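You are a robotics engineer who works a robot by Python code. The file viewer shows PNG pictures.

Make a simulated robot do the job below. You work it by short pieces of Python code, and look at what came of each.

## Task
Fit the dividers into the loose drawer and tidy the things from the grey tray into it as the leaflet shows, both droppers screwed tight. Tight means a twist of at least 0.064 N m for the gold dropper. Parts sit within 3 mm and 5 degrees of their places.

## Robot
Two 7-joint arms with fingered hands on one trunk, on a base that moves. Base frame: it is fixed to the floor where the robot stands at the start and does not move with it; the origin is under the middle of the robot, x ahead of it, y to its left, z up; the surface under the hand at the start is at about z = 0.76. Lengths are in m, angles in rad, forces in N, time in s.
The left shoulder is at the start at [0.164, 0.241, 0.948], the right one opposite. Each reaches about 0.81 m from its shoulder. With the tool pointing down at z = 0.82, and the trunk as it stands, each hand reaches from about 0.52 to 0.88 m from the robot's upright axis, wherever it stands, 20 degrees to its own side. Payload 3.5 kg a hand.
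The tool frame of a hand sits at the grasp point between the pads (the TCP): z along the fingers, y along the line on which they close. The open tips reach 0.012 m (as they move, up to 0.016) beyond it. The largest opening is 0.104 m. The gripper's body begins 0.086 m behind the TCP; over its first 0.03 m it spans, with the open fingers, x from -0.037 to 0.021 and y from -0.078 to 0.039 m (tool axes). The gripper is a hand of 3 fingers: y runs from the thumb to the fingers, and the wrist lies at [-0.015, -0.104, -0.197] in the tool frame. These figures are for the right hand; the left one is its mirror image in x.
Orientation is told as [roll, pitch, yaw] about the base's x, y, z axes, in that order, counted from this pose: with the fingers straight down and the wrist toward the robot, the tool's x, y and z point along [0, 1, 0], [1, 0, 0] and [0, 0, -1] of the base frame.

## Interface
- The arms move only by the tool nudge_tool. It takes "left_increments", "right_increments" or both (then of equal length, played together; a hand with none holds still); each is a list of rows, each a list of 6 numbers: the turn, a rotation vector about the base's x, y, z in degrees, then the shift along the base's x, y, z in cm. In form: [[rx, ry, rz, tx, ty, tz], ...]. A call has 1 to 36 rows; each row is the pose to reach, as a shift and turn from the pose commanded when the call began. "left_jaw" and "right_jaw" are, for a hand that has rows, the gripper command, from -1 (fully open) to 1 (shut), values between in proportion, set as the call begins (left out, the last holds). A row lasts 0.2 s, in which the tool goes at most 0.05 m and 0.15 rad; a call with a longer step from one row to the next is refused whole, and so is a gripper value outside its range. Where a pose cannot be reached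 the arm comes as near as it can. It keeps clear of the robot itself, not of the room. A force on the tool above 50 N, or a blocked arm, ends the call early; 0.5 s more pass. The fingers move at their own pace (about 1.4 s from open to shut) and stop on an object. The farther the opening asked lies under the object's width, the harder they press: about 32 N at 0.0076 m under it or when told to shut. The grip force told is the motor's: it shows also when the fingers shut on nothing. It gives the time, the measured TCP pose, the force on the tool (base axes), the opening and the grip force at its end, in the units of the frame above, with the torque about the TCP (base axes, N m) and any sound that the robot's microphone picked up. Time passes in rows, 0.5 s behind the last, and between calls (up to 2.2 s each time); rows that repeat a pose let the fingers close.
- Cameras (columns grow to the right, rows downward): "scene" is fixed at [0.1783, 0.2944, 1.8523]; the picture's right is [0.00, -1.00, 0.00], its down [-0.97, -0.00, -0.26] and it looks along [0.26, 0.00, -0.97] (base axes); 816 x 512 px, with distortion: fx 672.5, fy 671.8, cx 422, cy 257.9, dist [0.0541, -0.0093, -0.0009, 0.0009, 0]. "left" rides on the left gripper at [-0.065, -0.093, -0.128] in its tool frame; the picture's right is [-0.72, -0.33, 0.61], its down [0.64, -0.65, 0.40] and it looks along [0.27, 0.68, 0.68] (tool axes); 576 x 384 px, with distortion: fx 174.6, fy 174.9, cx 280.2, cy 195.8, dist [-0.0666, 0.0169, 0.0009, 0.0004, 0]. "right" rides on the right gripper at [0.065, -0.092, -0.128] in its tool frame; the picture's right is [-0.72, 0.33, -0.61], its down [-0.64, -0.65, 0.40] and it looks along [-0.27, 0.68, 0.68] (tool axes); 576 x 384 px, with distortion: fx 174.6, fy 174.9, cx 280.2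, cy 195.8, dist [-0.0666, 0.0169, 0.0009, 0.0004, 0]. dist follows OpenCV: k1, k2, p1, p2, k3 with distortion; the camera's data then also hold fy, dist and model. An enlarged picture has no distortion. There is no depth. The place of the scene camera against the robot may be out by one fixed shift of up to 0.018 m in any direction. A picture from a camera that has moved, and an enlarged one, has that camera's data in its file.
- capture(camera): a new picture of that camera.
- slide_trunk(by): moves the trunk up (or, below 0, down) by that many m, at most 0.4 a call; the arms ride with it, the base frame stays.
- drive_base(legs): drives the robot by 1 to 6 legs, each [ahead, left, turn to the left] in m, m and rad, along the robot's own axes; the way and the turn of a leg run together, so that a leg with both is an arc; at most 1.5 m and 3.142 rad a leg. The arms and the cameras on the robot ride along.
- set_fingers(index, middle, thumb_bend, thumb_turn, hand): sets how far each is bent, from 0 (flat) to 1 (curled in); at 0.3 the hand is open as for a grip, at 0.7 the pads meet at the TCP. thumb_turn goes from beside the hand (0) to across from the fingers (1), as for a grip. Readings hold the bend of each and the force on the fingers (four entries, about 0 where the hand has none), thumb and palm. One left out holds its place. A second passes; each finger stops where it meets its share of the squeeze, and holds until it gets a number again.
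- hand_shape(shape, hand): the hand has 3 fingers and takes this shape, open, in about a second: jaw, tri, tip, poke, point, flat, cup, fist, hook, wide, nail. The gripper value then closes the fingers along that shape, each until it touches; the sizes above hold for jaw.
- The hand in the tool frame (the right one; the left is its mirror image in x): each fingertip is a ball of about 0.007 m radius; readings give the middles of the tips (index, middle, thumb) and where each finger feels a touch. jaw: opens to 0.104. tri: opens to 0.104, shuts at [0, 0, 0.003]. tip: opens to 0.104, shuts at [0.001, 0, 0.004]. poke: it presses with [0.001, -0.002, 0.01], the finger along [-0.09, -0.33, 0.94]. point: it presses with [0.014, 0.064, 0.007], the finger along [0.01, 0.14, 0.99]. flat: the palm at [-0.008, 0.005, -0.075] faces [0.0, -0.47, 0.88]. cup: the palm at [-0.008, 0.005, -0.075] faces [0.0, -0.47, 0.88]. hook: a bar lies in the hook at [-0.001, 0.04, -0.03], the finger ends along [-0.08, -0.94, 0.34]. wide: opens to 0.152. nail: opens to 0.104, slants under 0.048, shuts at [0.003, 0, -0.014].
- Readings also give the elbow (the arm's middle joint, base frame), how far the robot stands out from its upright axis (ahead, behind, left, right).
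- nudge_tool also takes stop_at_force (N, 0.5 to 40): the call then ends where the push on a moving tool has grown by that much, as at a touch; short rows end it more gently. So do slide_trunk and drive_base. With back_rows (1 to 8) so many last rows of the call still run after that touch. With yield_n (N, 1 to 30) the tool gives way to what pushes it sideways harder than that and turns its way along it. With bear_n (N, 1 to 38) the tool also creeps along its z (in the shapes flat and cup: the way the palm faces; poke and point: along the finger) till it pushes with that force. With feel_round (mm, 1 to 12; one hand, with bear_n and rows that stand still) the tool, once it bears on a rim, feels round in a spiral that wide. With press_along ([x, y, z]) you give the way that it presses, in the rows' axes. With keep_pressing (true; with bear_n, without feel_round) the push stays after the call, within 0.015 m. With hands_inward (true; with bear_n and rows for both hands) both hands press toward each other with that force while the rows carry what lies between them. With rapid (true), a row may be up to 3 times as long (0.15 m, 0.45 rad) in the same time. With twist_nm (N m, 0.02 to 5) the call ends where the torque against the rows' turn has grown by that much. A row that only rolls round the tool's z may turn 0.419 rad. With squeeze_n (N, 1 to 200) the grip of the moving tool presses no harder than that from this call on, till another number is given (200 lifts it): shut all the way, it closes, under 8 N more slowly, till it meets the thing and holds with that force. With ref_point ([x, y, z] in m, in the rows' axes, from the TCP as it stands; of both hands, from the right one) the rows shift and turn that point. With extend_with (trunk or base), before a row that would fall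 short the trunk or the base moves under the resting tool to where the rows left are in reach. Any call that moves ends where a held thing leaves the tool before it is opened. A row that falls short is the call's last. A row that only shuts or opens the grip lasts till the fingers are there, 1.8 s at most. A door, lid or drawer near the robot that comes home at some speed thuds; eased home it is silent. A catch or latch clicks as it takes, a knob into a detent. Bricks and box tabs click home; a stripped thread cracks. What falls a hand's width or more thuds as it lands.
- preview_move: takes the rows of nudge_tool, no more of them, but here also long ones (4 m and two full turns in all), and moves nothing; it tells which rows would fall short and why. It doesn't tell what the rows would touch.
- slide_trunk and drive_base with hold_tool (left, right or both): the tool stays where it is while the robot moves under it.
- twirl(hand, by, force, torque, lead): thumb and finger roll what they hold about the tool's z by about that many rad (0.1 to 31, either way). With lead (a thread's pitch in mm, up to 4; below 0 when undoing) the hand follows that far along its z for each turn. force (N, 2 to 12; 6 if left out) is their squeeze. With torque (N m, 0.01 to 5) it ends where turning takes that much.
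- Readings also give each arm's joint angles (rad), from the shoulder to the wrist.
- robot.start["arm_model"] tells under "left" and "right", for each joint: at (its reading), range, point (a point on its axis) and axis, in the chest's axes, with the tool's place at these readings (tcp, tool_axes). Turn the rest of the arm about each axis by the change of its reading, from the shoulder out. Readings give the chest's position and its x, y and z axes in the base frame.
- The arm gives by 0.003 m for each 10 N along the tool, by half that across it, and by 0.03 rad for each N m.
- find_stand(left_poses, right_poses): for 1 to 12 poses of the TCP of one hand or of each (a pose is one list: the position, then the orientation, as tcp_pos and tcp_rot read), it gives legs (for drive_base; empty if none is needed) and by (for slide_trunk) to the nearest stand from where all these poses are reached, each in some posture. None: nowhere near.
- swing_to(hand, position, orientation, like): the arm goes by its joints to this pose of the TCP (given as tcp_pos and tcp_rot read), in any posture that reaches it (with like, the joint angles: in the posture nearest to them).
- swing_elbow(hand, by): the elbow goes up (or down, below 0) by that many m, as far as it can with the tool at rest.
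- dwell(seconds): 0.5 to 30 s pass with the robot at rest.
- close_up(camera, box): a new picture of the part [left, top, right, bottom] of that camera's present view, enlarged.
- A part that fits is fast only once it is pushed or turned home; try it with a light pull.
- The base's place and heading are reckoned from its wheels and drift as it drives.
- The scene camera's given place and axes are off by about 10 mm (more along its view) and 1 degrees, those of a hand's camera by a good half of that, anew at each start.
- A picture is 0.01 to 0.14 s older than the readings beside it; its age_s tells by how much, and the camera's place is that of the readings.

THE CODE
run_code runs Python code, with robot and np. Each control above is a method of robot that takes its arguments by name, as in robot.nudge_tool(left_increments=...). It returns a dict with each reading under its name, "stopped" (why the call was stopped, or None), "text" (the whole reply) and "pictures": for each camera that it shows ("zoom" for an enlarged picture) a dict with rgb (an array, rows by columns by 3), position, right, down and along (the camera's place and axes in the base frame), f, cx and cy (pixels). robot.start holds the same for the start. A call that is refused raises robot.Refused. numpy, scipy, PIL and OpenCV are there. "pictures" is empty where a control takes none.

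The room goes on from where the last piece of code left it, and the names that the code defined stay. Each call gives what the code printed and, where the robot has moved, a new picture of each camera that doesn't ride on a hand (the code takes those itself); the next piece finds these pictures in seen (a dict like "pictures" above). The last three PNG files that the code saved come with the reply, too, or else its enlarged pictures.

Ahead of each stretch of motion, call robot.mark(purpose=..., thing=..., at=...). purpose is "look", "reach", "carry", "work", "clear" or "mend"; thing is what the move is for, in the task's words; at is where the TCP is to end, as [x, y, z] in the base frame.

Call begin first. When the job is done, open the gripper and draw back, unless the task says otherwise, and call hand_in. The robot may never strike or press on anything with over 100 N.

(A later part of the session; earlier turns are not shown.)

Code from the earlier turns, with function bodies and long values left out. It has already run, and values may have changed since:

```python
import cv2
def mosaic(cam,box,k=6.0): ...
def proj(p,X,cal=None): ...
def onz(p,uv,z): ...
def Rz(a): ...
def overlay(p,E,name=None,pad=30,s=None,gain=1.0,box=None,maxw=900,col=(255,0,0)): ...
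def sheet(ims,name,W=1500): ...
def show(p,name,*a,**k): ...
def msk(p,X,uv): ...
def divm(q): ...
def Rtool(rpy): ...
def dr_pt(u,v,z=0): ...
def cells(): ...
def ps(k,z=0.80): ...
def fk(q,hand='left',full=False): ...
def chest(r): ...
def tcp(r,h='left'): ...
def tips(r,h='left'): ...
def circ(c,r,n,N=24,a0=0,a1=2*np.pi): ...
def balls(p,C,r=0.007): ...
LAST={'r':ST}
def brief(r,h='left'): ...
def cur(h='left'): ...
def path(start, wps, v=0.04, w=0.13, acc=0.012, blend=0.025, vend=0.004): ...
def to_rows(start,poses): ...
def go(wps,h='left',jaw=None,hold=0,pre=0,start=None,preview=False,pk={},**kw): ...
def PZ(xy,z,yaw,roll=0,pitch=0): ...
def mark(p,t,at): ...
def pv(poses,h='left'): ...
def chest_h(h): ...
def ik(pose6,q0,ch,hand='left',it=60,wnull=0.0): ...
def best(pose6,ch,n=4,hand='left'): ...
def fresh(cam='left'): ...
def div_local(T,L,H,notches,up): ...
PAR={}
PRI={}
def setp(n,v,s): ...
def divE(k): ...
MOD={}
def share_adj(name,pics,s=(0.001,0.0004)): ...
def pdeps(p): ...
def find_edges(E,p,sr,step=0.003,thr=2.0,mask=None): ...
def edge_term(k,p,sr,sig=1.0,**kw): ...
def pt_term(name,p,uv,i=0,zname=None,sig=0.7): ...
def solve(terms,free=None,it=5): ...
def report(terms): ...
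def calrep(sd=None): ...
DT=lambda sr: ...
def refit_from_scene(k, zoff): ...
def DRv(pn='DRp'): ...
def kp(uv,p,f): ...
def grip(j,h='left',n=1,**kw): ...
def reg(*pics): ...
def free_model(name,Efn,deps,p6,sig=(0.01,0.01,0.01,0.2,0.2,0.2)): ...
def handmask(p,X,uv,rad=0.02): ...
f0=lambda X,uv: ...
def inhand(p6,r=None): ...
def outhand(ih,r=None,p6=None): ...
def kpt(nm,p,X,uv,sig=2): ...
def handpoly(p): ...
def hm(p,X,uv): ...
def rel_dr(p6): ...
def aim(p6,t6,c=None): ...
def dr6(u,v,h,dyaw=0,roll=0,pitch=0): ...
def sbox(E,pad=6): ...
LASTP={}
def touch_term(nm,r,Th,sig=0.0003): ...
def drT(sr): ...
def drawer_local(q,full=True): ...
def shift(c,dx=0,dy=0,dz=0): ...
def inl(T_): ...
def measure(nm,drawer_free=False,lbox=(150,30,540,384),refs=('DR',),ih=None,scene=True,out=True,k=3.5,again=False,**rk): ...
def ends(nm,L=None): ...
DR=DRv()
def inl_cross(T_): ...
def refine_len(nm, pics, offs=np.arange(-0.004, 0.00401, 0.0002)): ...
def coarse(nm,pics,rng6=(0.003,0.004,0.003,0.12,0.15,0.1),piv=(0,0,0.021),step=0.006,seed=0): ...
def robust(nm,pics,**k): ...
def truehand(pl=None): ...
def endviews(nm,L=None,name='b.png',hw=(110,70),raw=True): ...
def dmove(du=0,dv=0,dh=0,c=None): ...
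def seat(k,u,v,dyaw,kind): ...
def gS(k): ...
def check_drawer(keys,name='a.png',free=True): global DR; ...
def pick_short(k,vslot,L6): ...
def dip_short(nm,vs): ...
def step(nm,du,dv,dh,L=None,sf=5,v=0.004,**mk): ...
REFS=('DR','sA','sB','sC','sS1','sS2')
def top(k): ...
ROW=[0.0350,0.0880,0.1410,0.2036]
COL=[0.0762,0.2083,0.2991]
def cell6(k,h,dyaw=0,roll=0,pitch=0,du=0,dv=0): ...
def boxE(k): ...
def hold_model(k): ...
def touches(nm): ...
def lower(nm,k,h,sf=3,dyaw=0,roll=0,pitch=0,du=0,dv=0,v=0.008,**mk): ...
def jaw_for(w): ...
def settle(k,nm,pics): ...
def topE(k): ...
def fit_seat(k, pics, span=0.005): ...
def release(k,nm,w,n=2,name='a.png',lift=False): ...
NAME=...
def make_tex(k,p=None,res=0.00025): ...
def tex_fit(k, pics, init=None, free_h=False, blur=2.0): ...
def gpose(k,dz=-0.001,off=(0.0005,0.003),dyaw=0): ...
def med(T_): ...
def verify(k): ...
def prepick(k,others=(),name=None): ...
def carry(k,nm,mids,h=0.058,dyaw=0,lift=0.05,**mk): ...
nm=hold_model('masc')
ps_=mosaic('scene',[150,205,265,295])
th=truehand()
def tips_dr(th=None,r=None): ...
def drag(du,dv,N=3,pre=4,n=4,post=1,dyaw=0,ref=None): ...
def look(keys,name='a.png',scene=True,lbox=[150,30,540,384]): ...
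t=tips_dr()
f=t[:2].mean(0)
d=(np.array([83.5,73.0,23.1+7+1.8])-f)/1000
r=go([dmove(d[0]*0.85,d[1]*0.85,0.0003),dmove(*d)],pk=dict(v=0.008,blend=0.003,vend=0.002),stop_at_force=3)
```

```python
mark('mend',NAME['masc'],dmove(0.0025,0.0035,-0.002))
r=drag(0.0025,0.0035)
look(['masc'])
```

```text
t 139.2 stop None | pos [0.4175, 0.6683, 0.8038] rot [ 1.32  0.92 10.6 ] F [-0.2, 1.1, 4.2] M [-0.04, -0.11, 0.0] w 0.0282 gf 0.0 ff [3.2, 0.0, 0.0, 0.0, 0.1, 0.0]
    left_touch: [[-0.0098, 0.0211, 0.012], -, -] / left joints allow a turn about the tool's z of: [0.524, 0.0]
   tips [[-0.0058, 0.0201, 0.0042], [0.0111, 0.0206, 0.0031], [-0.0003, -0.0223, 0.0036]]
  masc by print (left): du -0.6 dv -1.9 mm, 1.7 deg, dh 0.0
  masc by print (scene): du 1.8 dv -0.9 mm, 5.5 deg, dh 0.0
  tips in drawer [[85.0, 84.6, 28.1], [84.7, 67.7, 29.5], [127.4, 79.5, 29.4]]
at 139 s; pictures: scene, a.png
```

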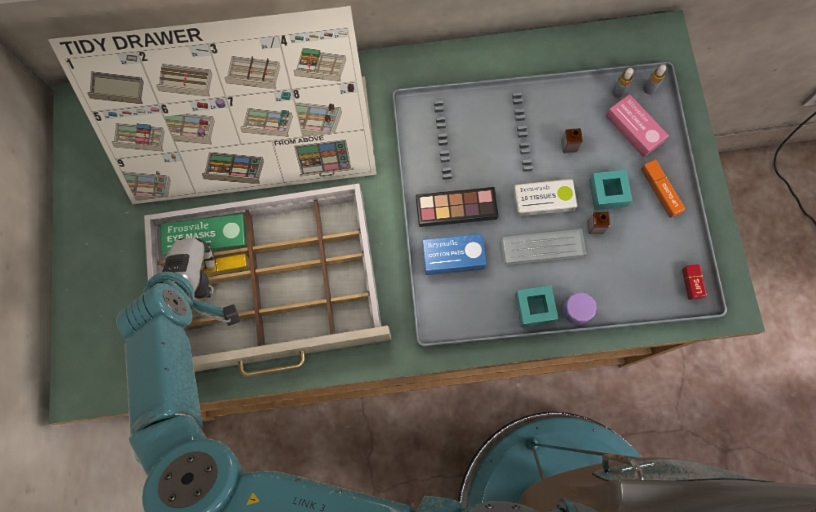

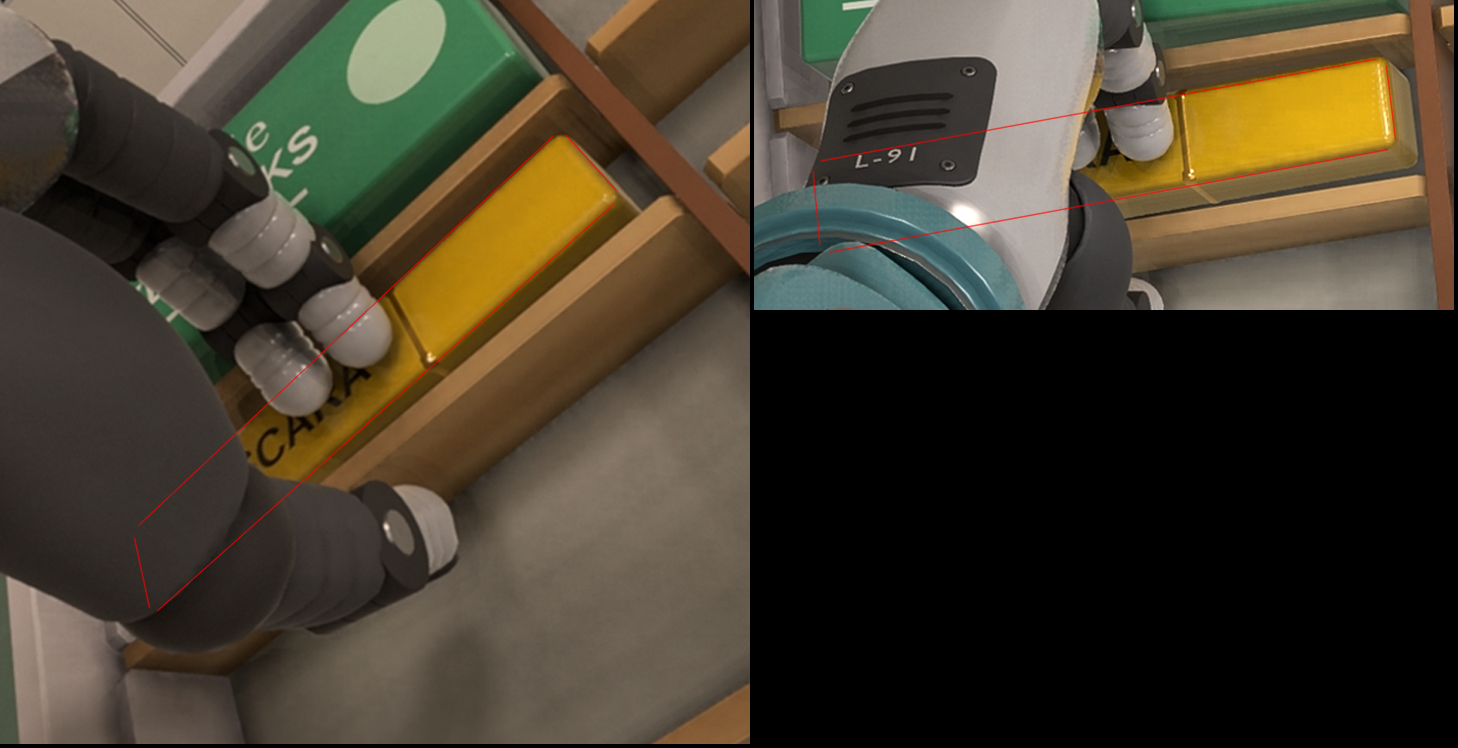

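```python
r=drag(0.0007,0.003,pre=0,n=3,post=1)
look(['masc'])
```

```text
t 140.4 stop None | pos [0.4179, 0.6652, 0.8037] rot [ 1.2   1.03 10.66] F [-0.9, 0.4, 2.5] M [0.0, -0.04, 0.01] w 0.0276 gf 0.2 ff [2.5, 0.0, 0.0, 0.0, 0.0, 0.1]
    left_touch: [[-0.0099, 0.0228, 0.0115], -, -] / left joints allow a turn about the tool's z of: [0.524, 0.0]
   tips [[-0.0067, 0.0208, 0.0042], [0.0111, 0.0206, 0.0031], [-0.0003, -0.0223, 0.0036]]
  masc by print (left): du -0.5 dv 0.6 mm, 1.9 deg, dh 0.0
  masc by print (scene): du 1.7 dv 1.6 mm, 5.6 deg, dh 0.0
  tips in drawer [[85.4, 88.4, 28.7], [85.7, 70.6, 30.2], [128.5, 82.4, 30.2]]
at 140 s; pictures: scene, a.png
```

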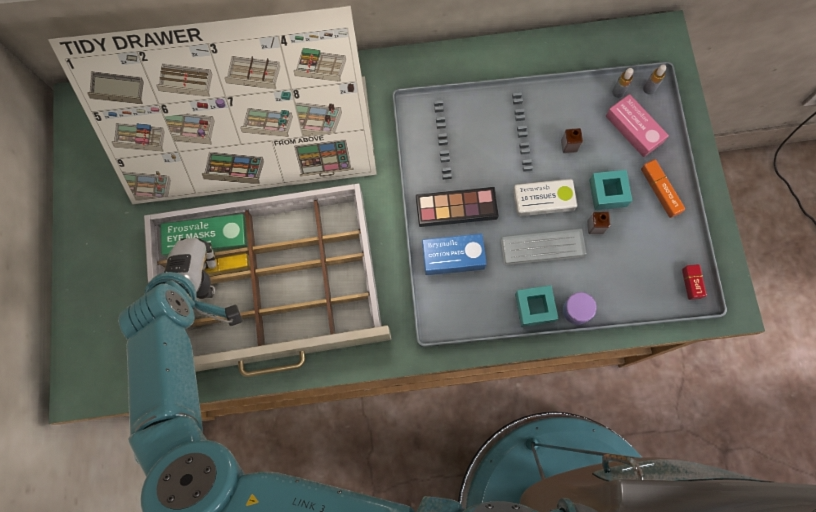

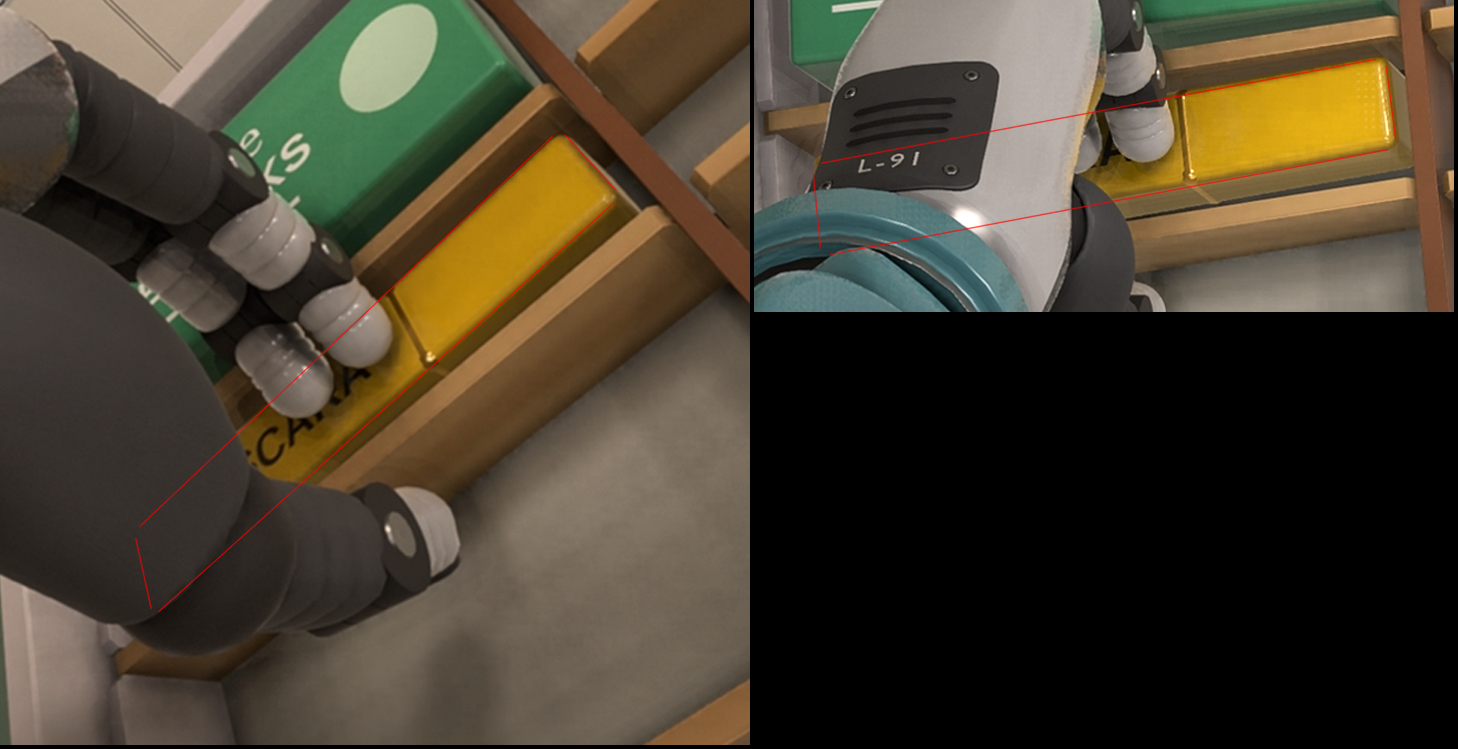

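```python
t=tips_dr(); d=(np.array([33.8,78.3,44.0])-t[0])/1000; print(d)
mark('mend',NAME['green'],dmove(*d))
r=go([dmove(0,0,0.019),dmove(d[0],d[1],0.019),dmove(*d)],pk=dict(v=0.016,blend=0.008,vend=0.003))
look(['green','masc'])
```

```text
[-0.0516 -0.01    0.0153]
6 rows t 142.1 stop None | pos [0.4661, 0.683, 0.8177] rot [ 1.2   1.15 10.54] F [-0.1, 0.5, -0.4] M [-0.02, 0.0, -0.01] w 0.0277 gf 0.0 ff [0.1, 0.0, 0.0, 0.0, 0.0, 0.0]
    left joints allow a turn about the tool's z of: [0.0, 0.0]
    off target mm [-0.8 -1.1 -1.3] deg [ 0.    0.11 -0.11] q [0.764, 1.155, -0.829, 0.686, 1.815, -0.668, -0.623]
  green by print (left): du -1.1 dv 0.8 mm, -2.0 deg, dh 0.0
  masc by print (left): du -2.1 dv -0.4 mm, 0.7 deg, dh 0.0
  green by print (scene): du -1.6 dv 2.0 mm, -2.2 deg, dh 0.0
  masc by print (scene): du -2.6 dv 0.4 mm, 0.3 deg, dh 0.0
  tips in drawer [[34.3, 76.7, 42.6], [34.6, 58.9, 44.1], [77.5, 70.6, 44.0]]
at 142 s; pictures: scene, a.png
```

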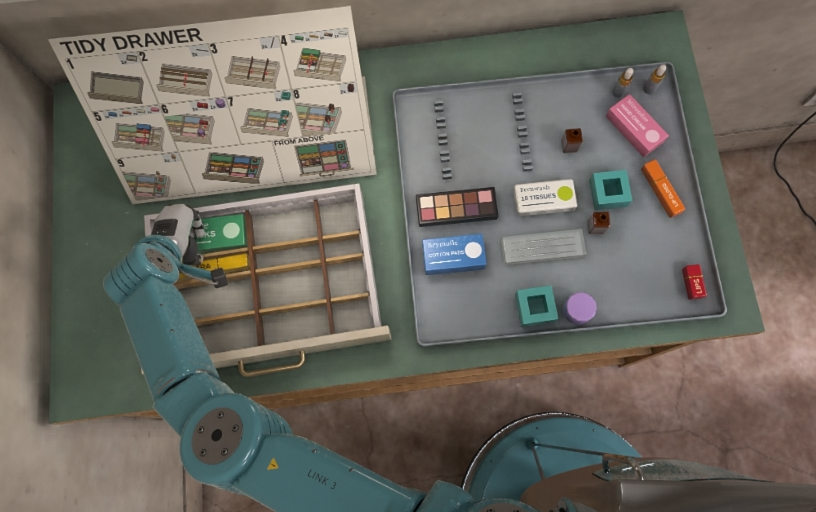

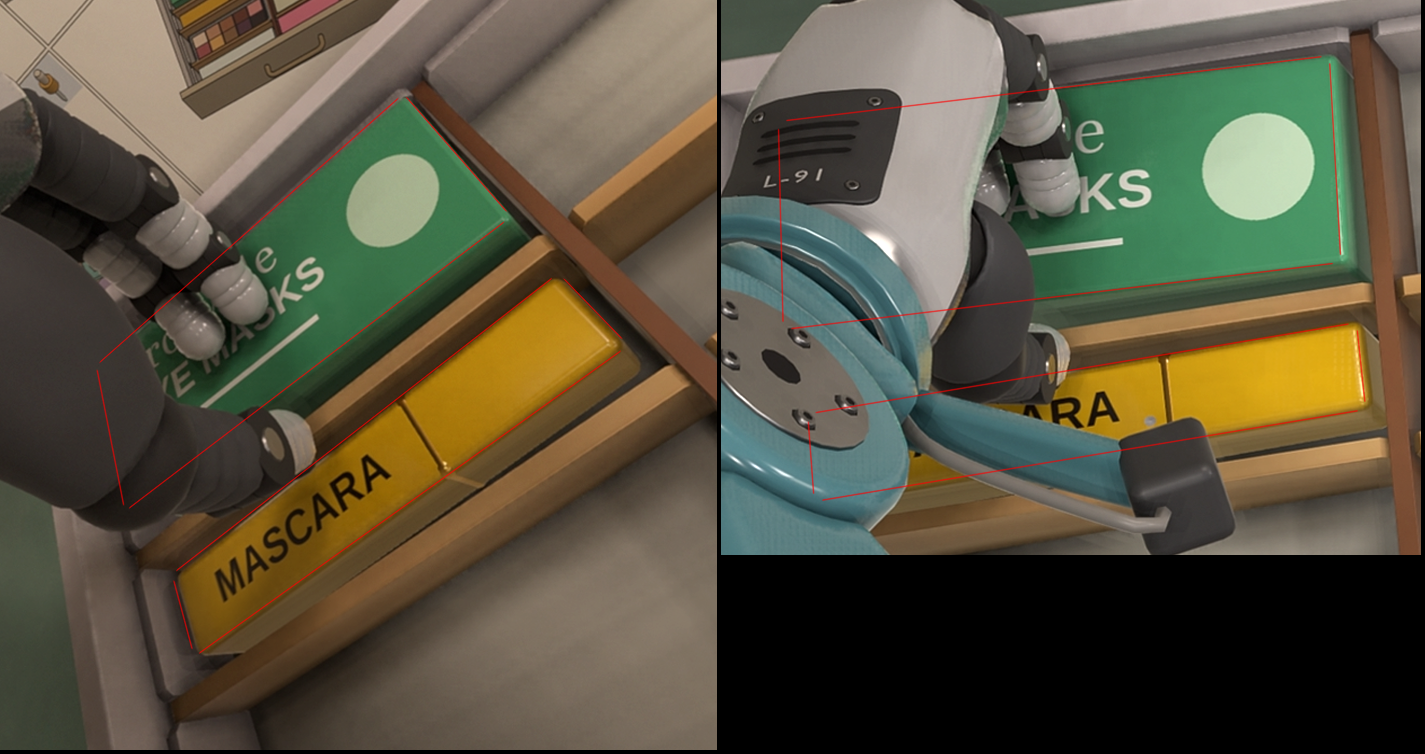

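```python
r=drag(0.0026,-0.0033,pre=3,n=4,post=1)
look(['green','masc'])
```

```text
t 144.2 stop None | pos [0.4625, 0.6873, 0.817] rot [ 1.2   1.03 10.37] F [1.1, -0.6, 1.4] M [-0.05, -0.01, -0.04] w 0.0289 gf 0.1 ff [1.8, 0.0, 0.0, 0.0, 0.1, 0.0]
    left_touch: [[-0.0101, 0.0221, 0.0124], -, -] / left joints allow a turn about the tool's z of: [0.0, 0.0]
   tips [[-0.0061, 0.02, 0.003], [0.0111, 0.0206, 0.0031], [-0.0003, -0.0223, 0.0036]]
  green by print (left): du -0.9 dv -0.4 mm, -2.1 deg, dh 0.0
  masc by print (left): du -2.1 dv -1.6 mm, 0.7 deg, dh 0.0
  green by print (scene): du -1.1 dv 1.6 mm, -2.0 deg, dh 0.0
  masc by print (scene): du -2.4 dv 0.4 mm, 0.3 deg, dh 0.0
  tips in drawer [[38.0, 72.0, 42.0], [37.6, 54.8, 42.3], [80.4, 66.6, 42.3]]
at 144 s; pictures: scene, a.png
```

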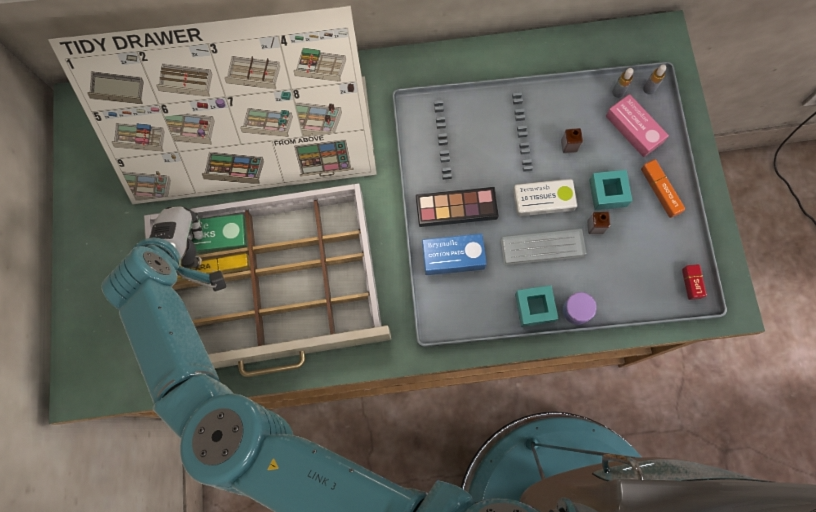

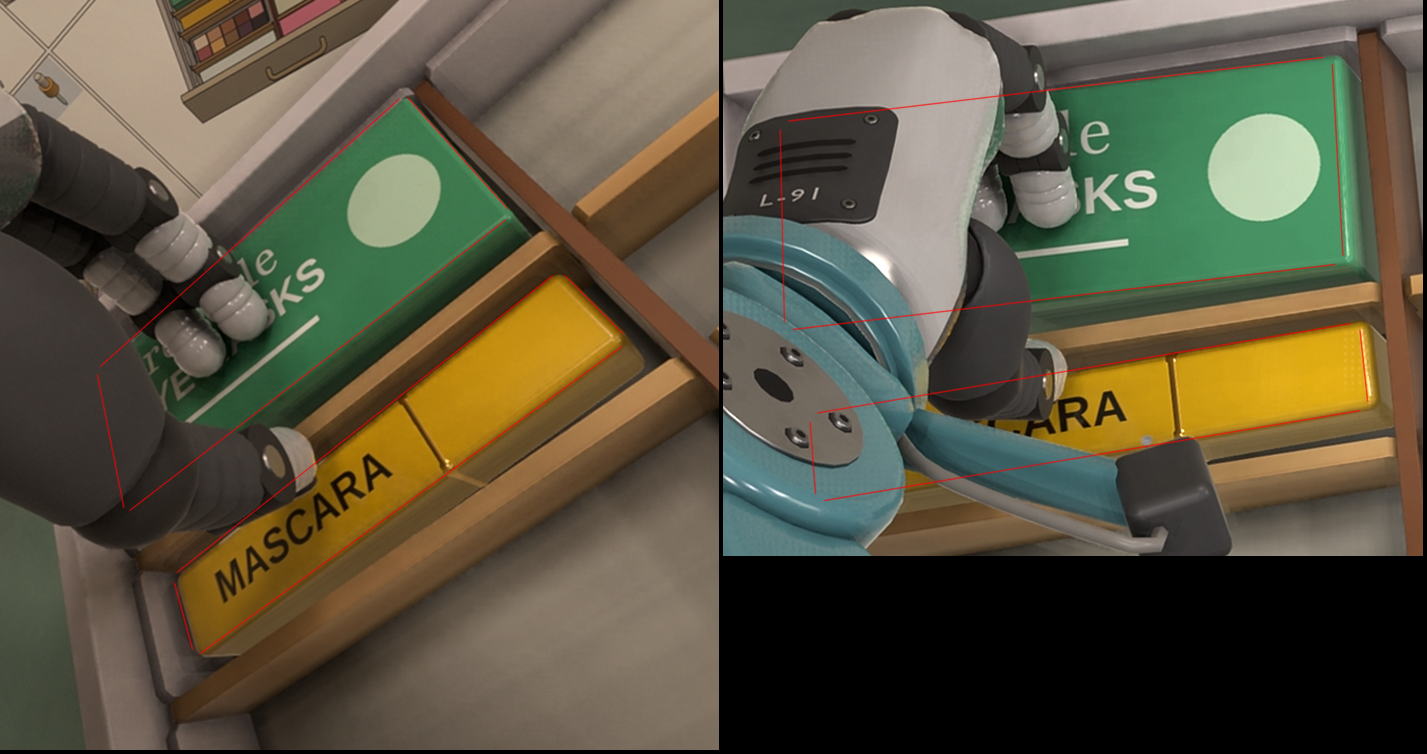

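```python
r=drag(0.0022,-0.003,N=7,pre=3,n=3,post=2)
ps_=mosaic('scene',[150,205,265,295])
for k in ('green','masc'): x=tex_fit(k,[ps_]); PAR['s'+k][:]=x[:3]
look(['green'],scene=False)
```

```text
t 145.9 stop None | pos [0.4619, 0.6867, 0.8165] rot [ 0.92  0.63 10.37] F [0.4, -1.1, 6.5] M [-0.04, -0.18, -0.03] w 0.0286 gf 0.1 ff [7.0, 0.1, 0.1, 0.0, 0.1, 0.1]
    left_mean force: [0.16, -2.1, 6.99] / left_touch: [[-0.0103, 0.0213, 0.012], -, -] / right_mean force: [0.04, -0.12, -0.13] / left joints allow a turn about the tool's z of: [0.0, 0.0]
   tips [[-0.0052, 0.0217, 0.0042], [0.0111, 0.0206, 0.0031], [-0.0003, -0.0223, 0.0036]]
  green by print (scene): du -0.9 dv 1.2 mm, -2.0 deg, dh 0.0
  masc by print (scene): du -2.3 dv 0.4 mm, 0.4 deg, dh 0.0
  green by print (left): du -0.5 dv 0.9 mm, -2.1 deg, dh 0.0
  tips in drawer [[37.9, 71.6, 41.2], [39.1, 55.3, 42.6], [81.9, 67.0, 42.5]]
at 146 s; pictures: scene, a.png
```

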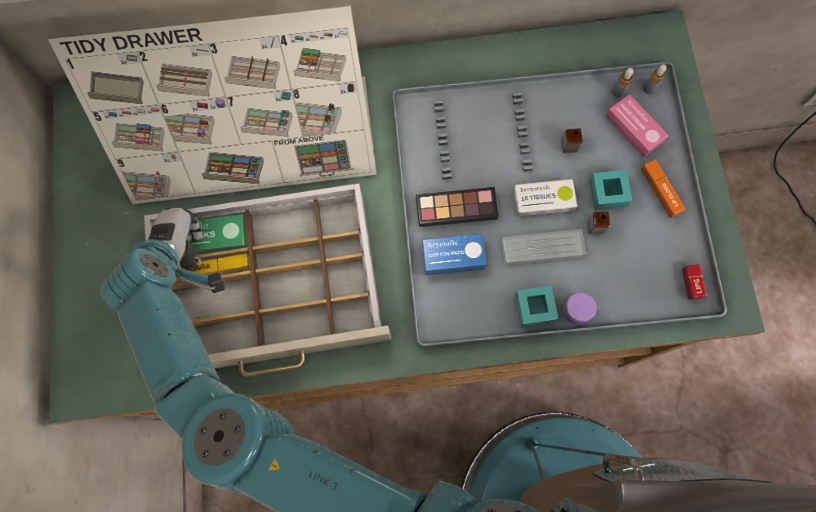

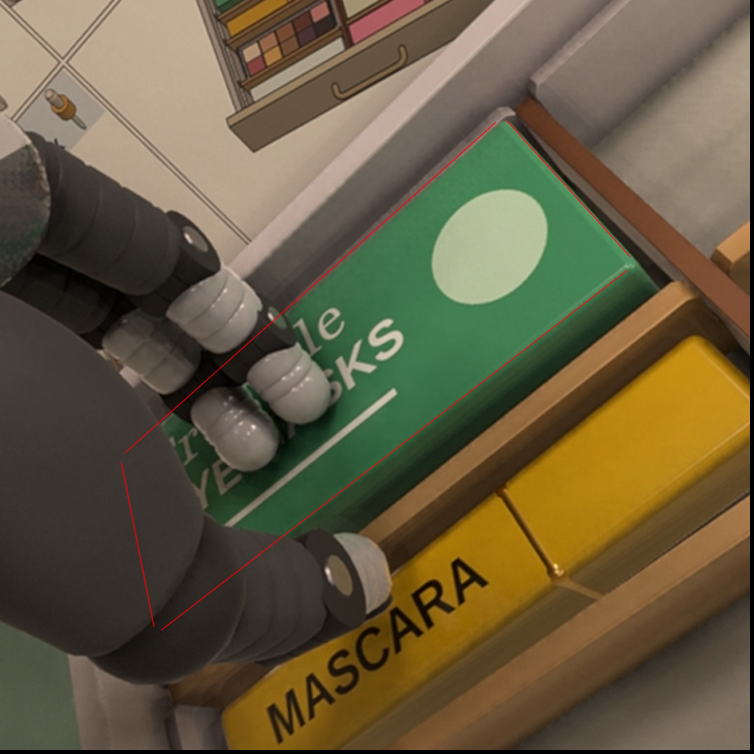

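```python
t=tips_dr(); d=(np.array([80.0,76.5,31.5])-t[0])/1000; d[2]-=0.0005; print(d)
mark('mend',NAME['masc'],dmove(*d))
r=go([dmove(0,0,0.007),dmove(d[0],d[1],0.005),dmove(*d)],pk=dict(v=0.014,blend=0.004,vend=0.003))
look(['masc'])
```

```text
[ 0.0421  0.005  -0.0102]
6 rows t 147.5 stop None | pos [0.4193, 0.6769, 0.8036] rot [ 1.43  0.86 10.6 ] F [-0.1, 0.2, 2.3] M [-0.01, -0.07, 0.0] w 0.0278 gf 0.0 ff [2.9, 0.0, 0.0, 0.1, 0.0, 0.0]
    left_touch: [[-0.0094, 0.0205, 0.0123], -, -] / left joints allow a turn about the tool's z of: [0.349, 0.0]
    off target mm [-2.   2.4 -2.7] deg [0.52 0.23 0.23] q [0.468, 1.314, -0.787, 0.946, 1.963, -0.497, -0.572]
  masc by print (left): du -1.3 dv 0.6 mm, 0.9 deg, dh 0.0
  masc by print (scene): du 0.1 dv 0.7 mm, 3.7 deg, dh 0.0
  tips in drawer [[81.0, 75.7, 28.6], [81.3, 57.9, 29.9], [124.1, 69.7, 29.8]]
at 147 s; pictures: scene, a.png
```

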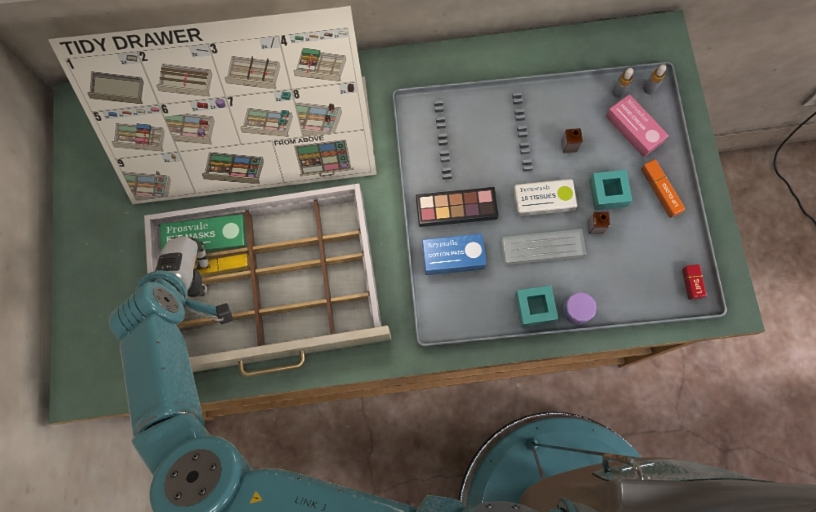

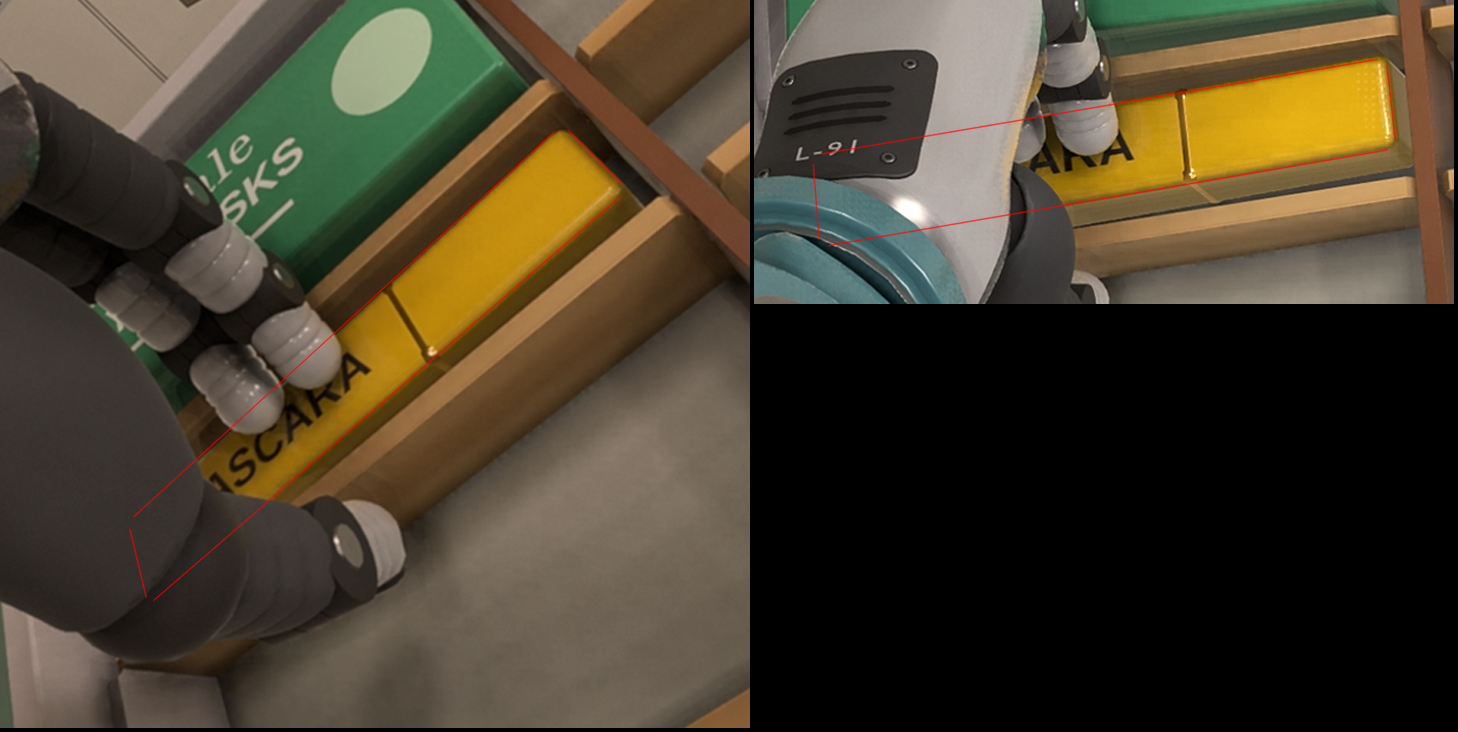

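```python
ref_s=ps_
def patch_shift(pa,pb,X,rad=22,sr=25):
    uv=proj(pa,np.array([X]))[0]; u,v=np.round(uv).astype(int)
    A=pa['rgb'][v-rad:v+rad,u-rad:u+rad]; B=pb['rgb'][v-rad-sr:v+rad+sr,u-rad-sr:u+rad+sr]
    c=cv2.matchTemplate(B,A,cv2.TM_CCOEFF_NORMED); j,i=np.unravel_index(c.argmax(),c.shape)
    sub=lambda a,b,c_:(a-c_)/(2*(a-2*b+c_))
    d=np.array([i-sr+sub(*c[j,i-1:i+2]),j-sr+sub(*c[j-1:j+2,i])])
    a=onz(pa,uv,X[2]); b=onz(pb,uv+d,X[2]); a=np.ravel(a); b=np.ravel(b)
    return (rel_dr(np.r_[b,0,0,0])-rel_dr(np.r_[a,0,0,0]))[:2].round(2),round(float(c.max()),2)
def mshift():
    pb=mosaic('scene',[150,205,265,295])
    for uv_ in ((0.0955,0.0965),(0.0945,0.141),(0.076,0.141)): print('  ',uv_,patch_shift(ref_s,pb,dr6(uv_[0],uv_[1],0.0231)[:3],rad=16))
    return pb
pb=mshift()
r=drag(0.003,0.0,N=3,pre=0,n=3,post=1)
pb=mshift(); look(['masc'],scene=False); show(pb,'b.png',s=1.0)
```

```text
(0.0955, 0.0965) (array([ 0.05, -0.01]), 0.96)
   (0.0945, 0.141) (array([0.04, 0.  ]), 1.0)
   (0.076, 0.141) (array([0.02, 0.  ]), 1.0)
t 148.4 stop None | pos [0.4186, 0.6771, 0.8046] rot [ 1.43  0.69 10.6 ] F [1.0, 0.5, 3.2] M [0.02, -0.06, 0.01] w 0.0283 gf 0.1 ff [2.9, 0.1, 0.0, 0.0, 0.0, 0.0]
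    left_touch: [[-0.0099, 0.0239, 0.012], -, -] / left joints allow a turn about the tool's z of: [0.349, 0.0]
   tips [[-0.006, 0.0215, 0.0031], [0.0111, 0.0206, 0.0031], [-0.0003, -0.0223, 0.0036]]
   (0.0955, 0.0965) (array([0.68, 0.32]), 0.93)
   (0.0945, 0.141) (array([0.66, 0.34]), 0.98)
   (0.076, 0.141) (array([0.64, 0.29]), 0.99)
  masc by print (left): du -0.9 dv 0.8 mm, 0.8 deg, dh 0.0
  tips in drawer [[82.4, 75.4, 29.8], [83.5, 58.3, 30.2], [126.3, 70.2, 30.0]]
at 148 s; pictures: scene, a.png, b.png
```

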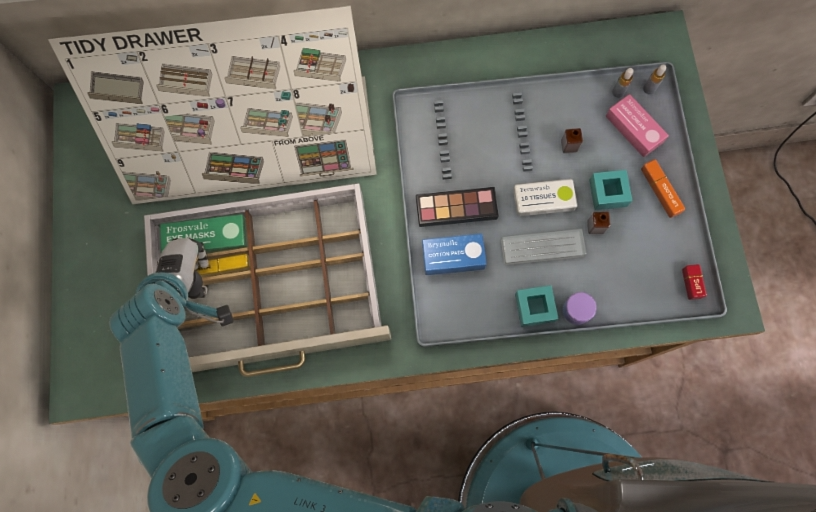

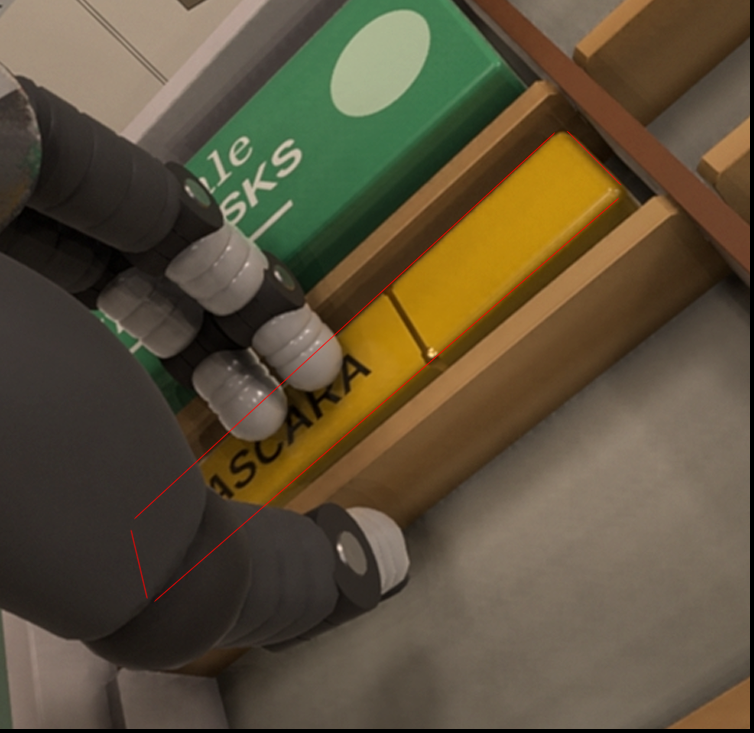

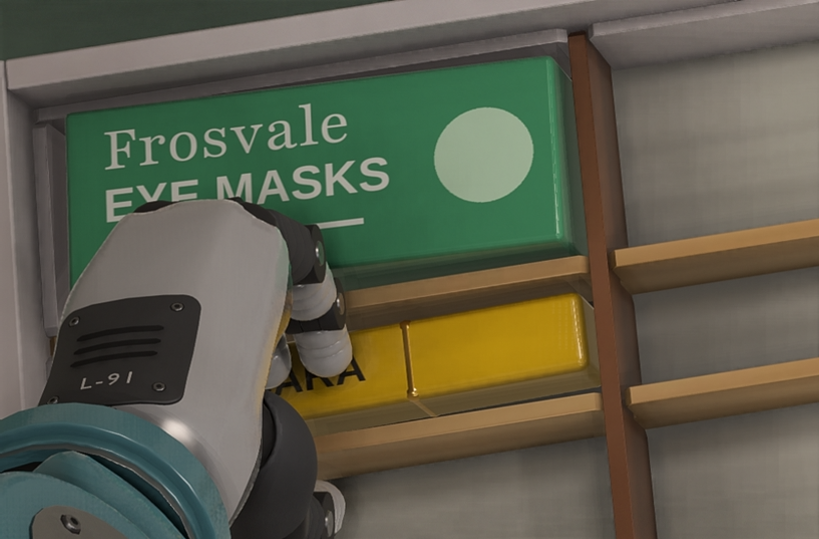

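```python
r=drag(0.002,-0.0005,N=3,pre=0,n=2,post=1)
pb=mshift()
```

```text
t 149.4 stop None | pos [0.4158, 0.6764, 0.8045] rot [ 1.38  0.69 10.6 ] F [1.4, -0.6, 3.7] M [0.01, -0.11, 0.03] w 0.0266 gf 0.0 ff [4.0, 0.0, 0.1, 0.0, 0.1, 0.0]
    left_touch: [[-0.0098, 0.0227, 0.0137], -, -] / left joints allow a turn about the tool's z of: [0.349, 0.0]
   tips [[-0.0062, 0.0212, 0.0056], [0.0111, 0.0206, 0.0031], [-0.0003, -0.0223, 0.0036]]
   (0.0955, 0.0965) (array([2.15, 0.2 ]), 0.9)
   (0.0945, 0.141) (array([2.28, 0.26]), 0.99)
   (0.076, 0.141) (array([2.07, 0.18]), 0.99)
at 150 s; pictures: scene, 1277_zoom.png, 1278_zoom.png
```

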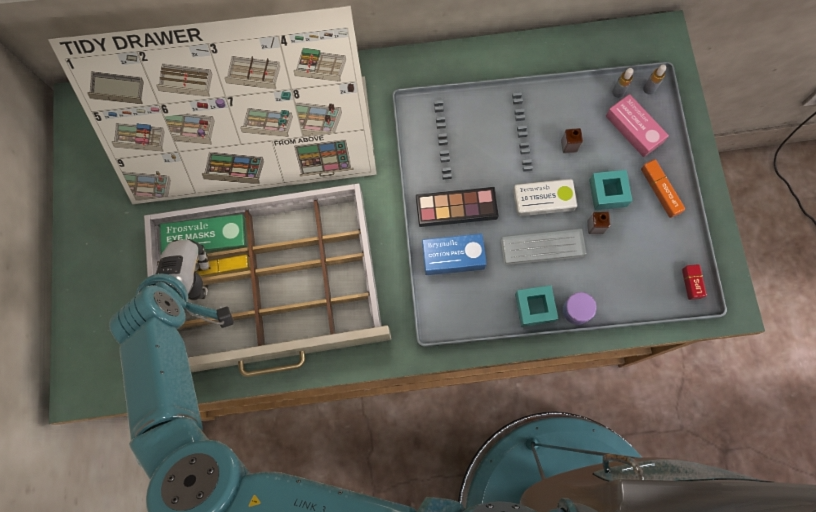

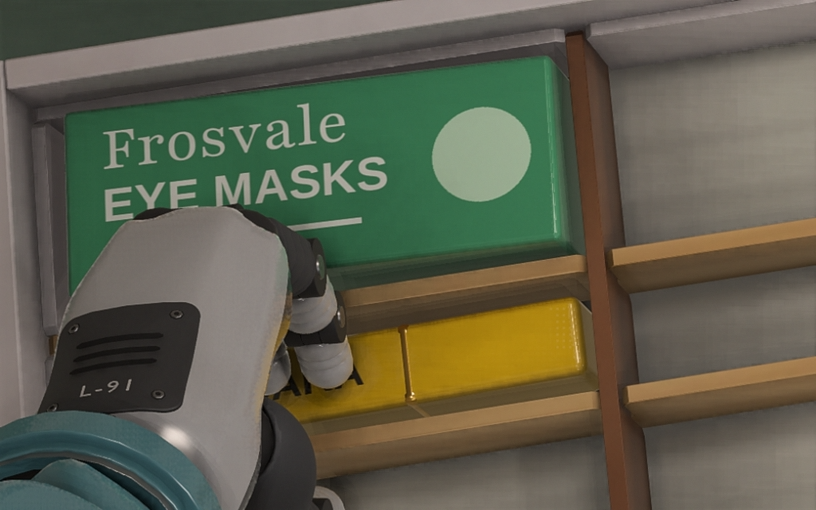

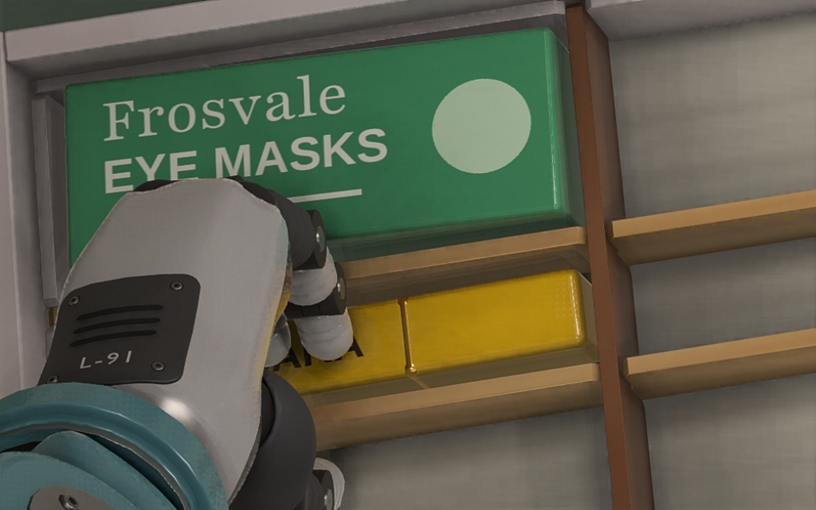

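```python
PAR['smasc'][:]=[ROW[1]-0.0001,COL[0]+0.0006,0.007]
def recheck(keys,name=None,pad=12):
    E=sum([MOD[k][1]() for k in keys],[]); p=mosaic('scene',sbox(E,pad)); old={k:PAR['p'+k].copy() for k in keys}
    for k in keys: PRI['p'+k]=(old[k].copy(),np.array([.01,.01,.1]))
    for sr in (6,4,3): T_=[edge_term(k,p,sr) for k in keys]; solve(T_,free=['p'+k for k in keys])
    report(T_)
    for k in keys: d=PAR['p'+k]-old[k]; print('  ',k,'moved',(d[:2]*1000).round(1),round(float(np.degrees(d[2])),2),PAR['p'+k].round(4))
    if name: overlay(p,sum([MOD[k][1]() for k in keys],[]),name,maxw=1300,gain=1.2)
    return p
p=recheck(['pal','clear','blue','tissue'],'a.png')
g=gpose('pal'); c0=cur(); hov=shift(g,dz=0.03)
wps=[(shift(c0,dz=0.012),0.01),shift(c0,dz=0.065),PZ((0.50,0.42),0.885,np.radians(8)),shift(hov,dy=0.015,dz=0.03),hov]
go(wps,preview=True,pk=dict(blend=0.03))
```

```text
pal@scene n169 0.24; clear@scene n160 0.93; blue@scene n141 0.13; tissue@scene n146 0.59
   pal moved [-0.  -0.1] 0.04 [0.5516 0.2655 0.1175]
   clear moved [-0.1 -0.2] -0.24 [0.4835 0.1211 0.1136]
   blue moved [-0.  -0.1] 0.04 [0.4657 0.2694 0.1185]
   tissue moved [ 0. -0.] -0.05 [0.5686 0.1169 0.1153]
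17 rows: every row is in reach

at 150 s; pictures: scene, a.png
```

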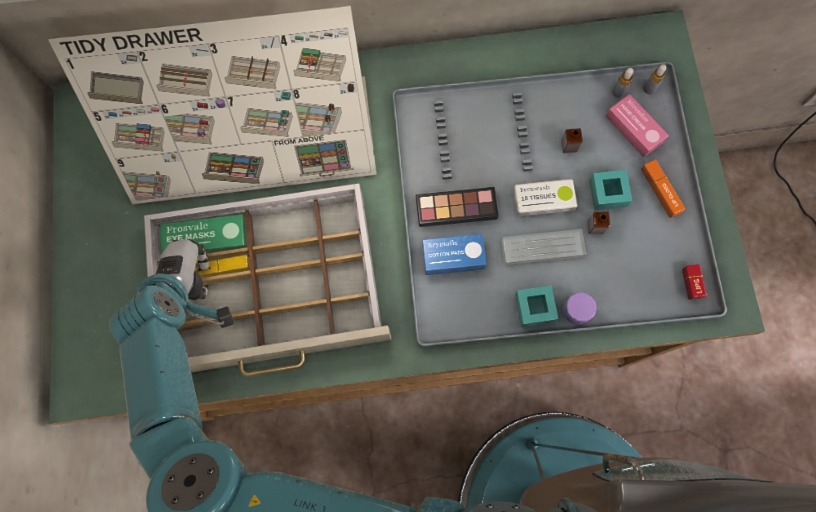

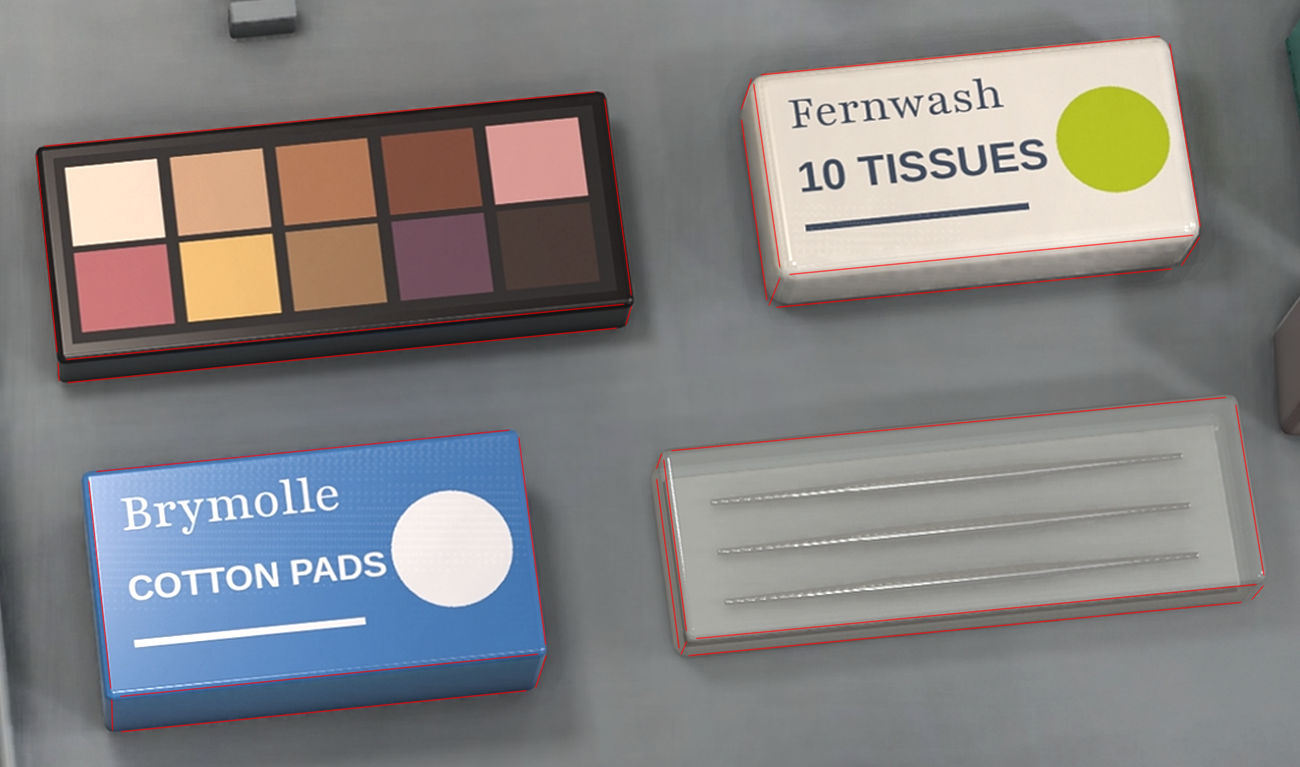

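```python
g=gpose('pal'); c0=cur(); hov=shift(g,dz=0.045)
wps=[(shift(c0,dz=0.012),0.01),shift(c0,dz=0.065),PZ((0.50,0.42),0.885,np.radians(8)),shift(hov,dy=0.02,dz=0.025),hov]
mark('reach',NAME['pal'],g)
r=go(wps,pk=dict(blend=0.03))
th=prepick('pal',('blue','tissue'),'a.png'); verify('pal')
pb=mshift()
for k in ('green','masc'): x=tex_fit(k,[pb]); PAR['s'+k][:]=x[:3]
show(pb,'b.png',s=1.0)
```

```text
17 rows t 153.3 stop None | pos [0.5511, 0.2696, 0.8277] rot [0.11 0.63 6.88] F [-0.3, 0.5, -0.5] M [0.01, -0.01, 0.0] w 0.028 gf 0.1 ff [0.0, 0.1, 0.0, 0.0, 0.0, 0.0]
    left joints allow a turn about the tool's z of: [1.92, -2.094]
    off target mm [-0.6  1.1 -2. ] deg [0.11 0.63 0.14] q [0.764, 0.754, -0.887, 1.681, 0.459, -1.171, 0.906]
pal@a63 n114 1.79; blue@a63 n108 1.39; tissue@a63 n146 0.50
  true-read mm [ 1.3  0.1  1.6  1.3 -1.9  0.6]
  stayed: False
   (0.0955, 0.0965) (array([2.47, 0.05]), 0.9)
   (0.0945, 0.141) (array([2.45, 0.12]), 0.98)
   (0.076, 0.141) (array([2.35, 0.02]), 0.98)
  green by print (scene): du -1.0 dv 1.1 mm, -2.1 deg, dh 0.0
  masc by print (scene): du 0.1 dv 0.4 mm, 1.0 deg, dh 0.0
at 153 s; pictures: scene, a.png, b.png
```

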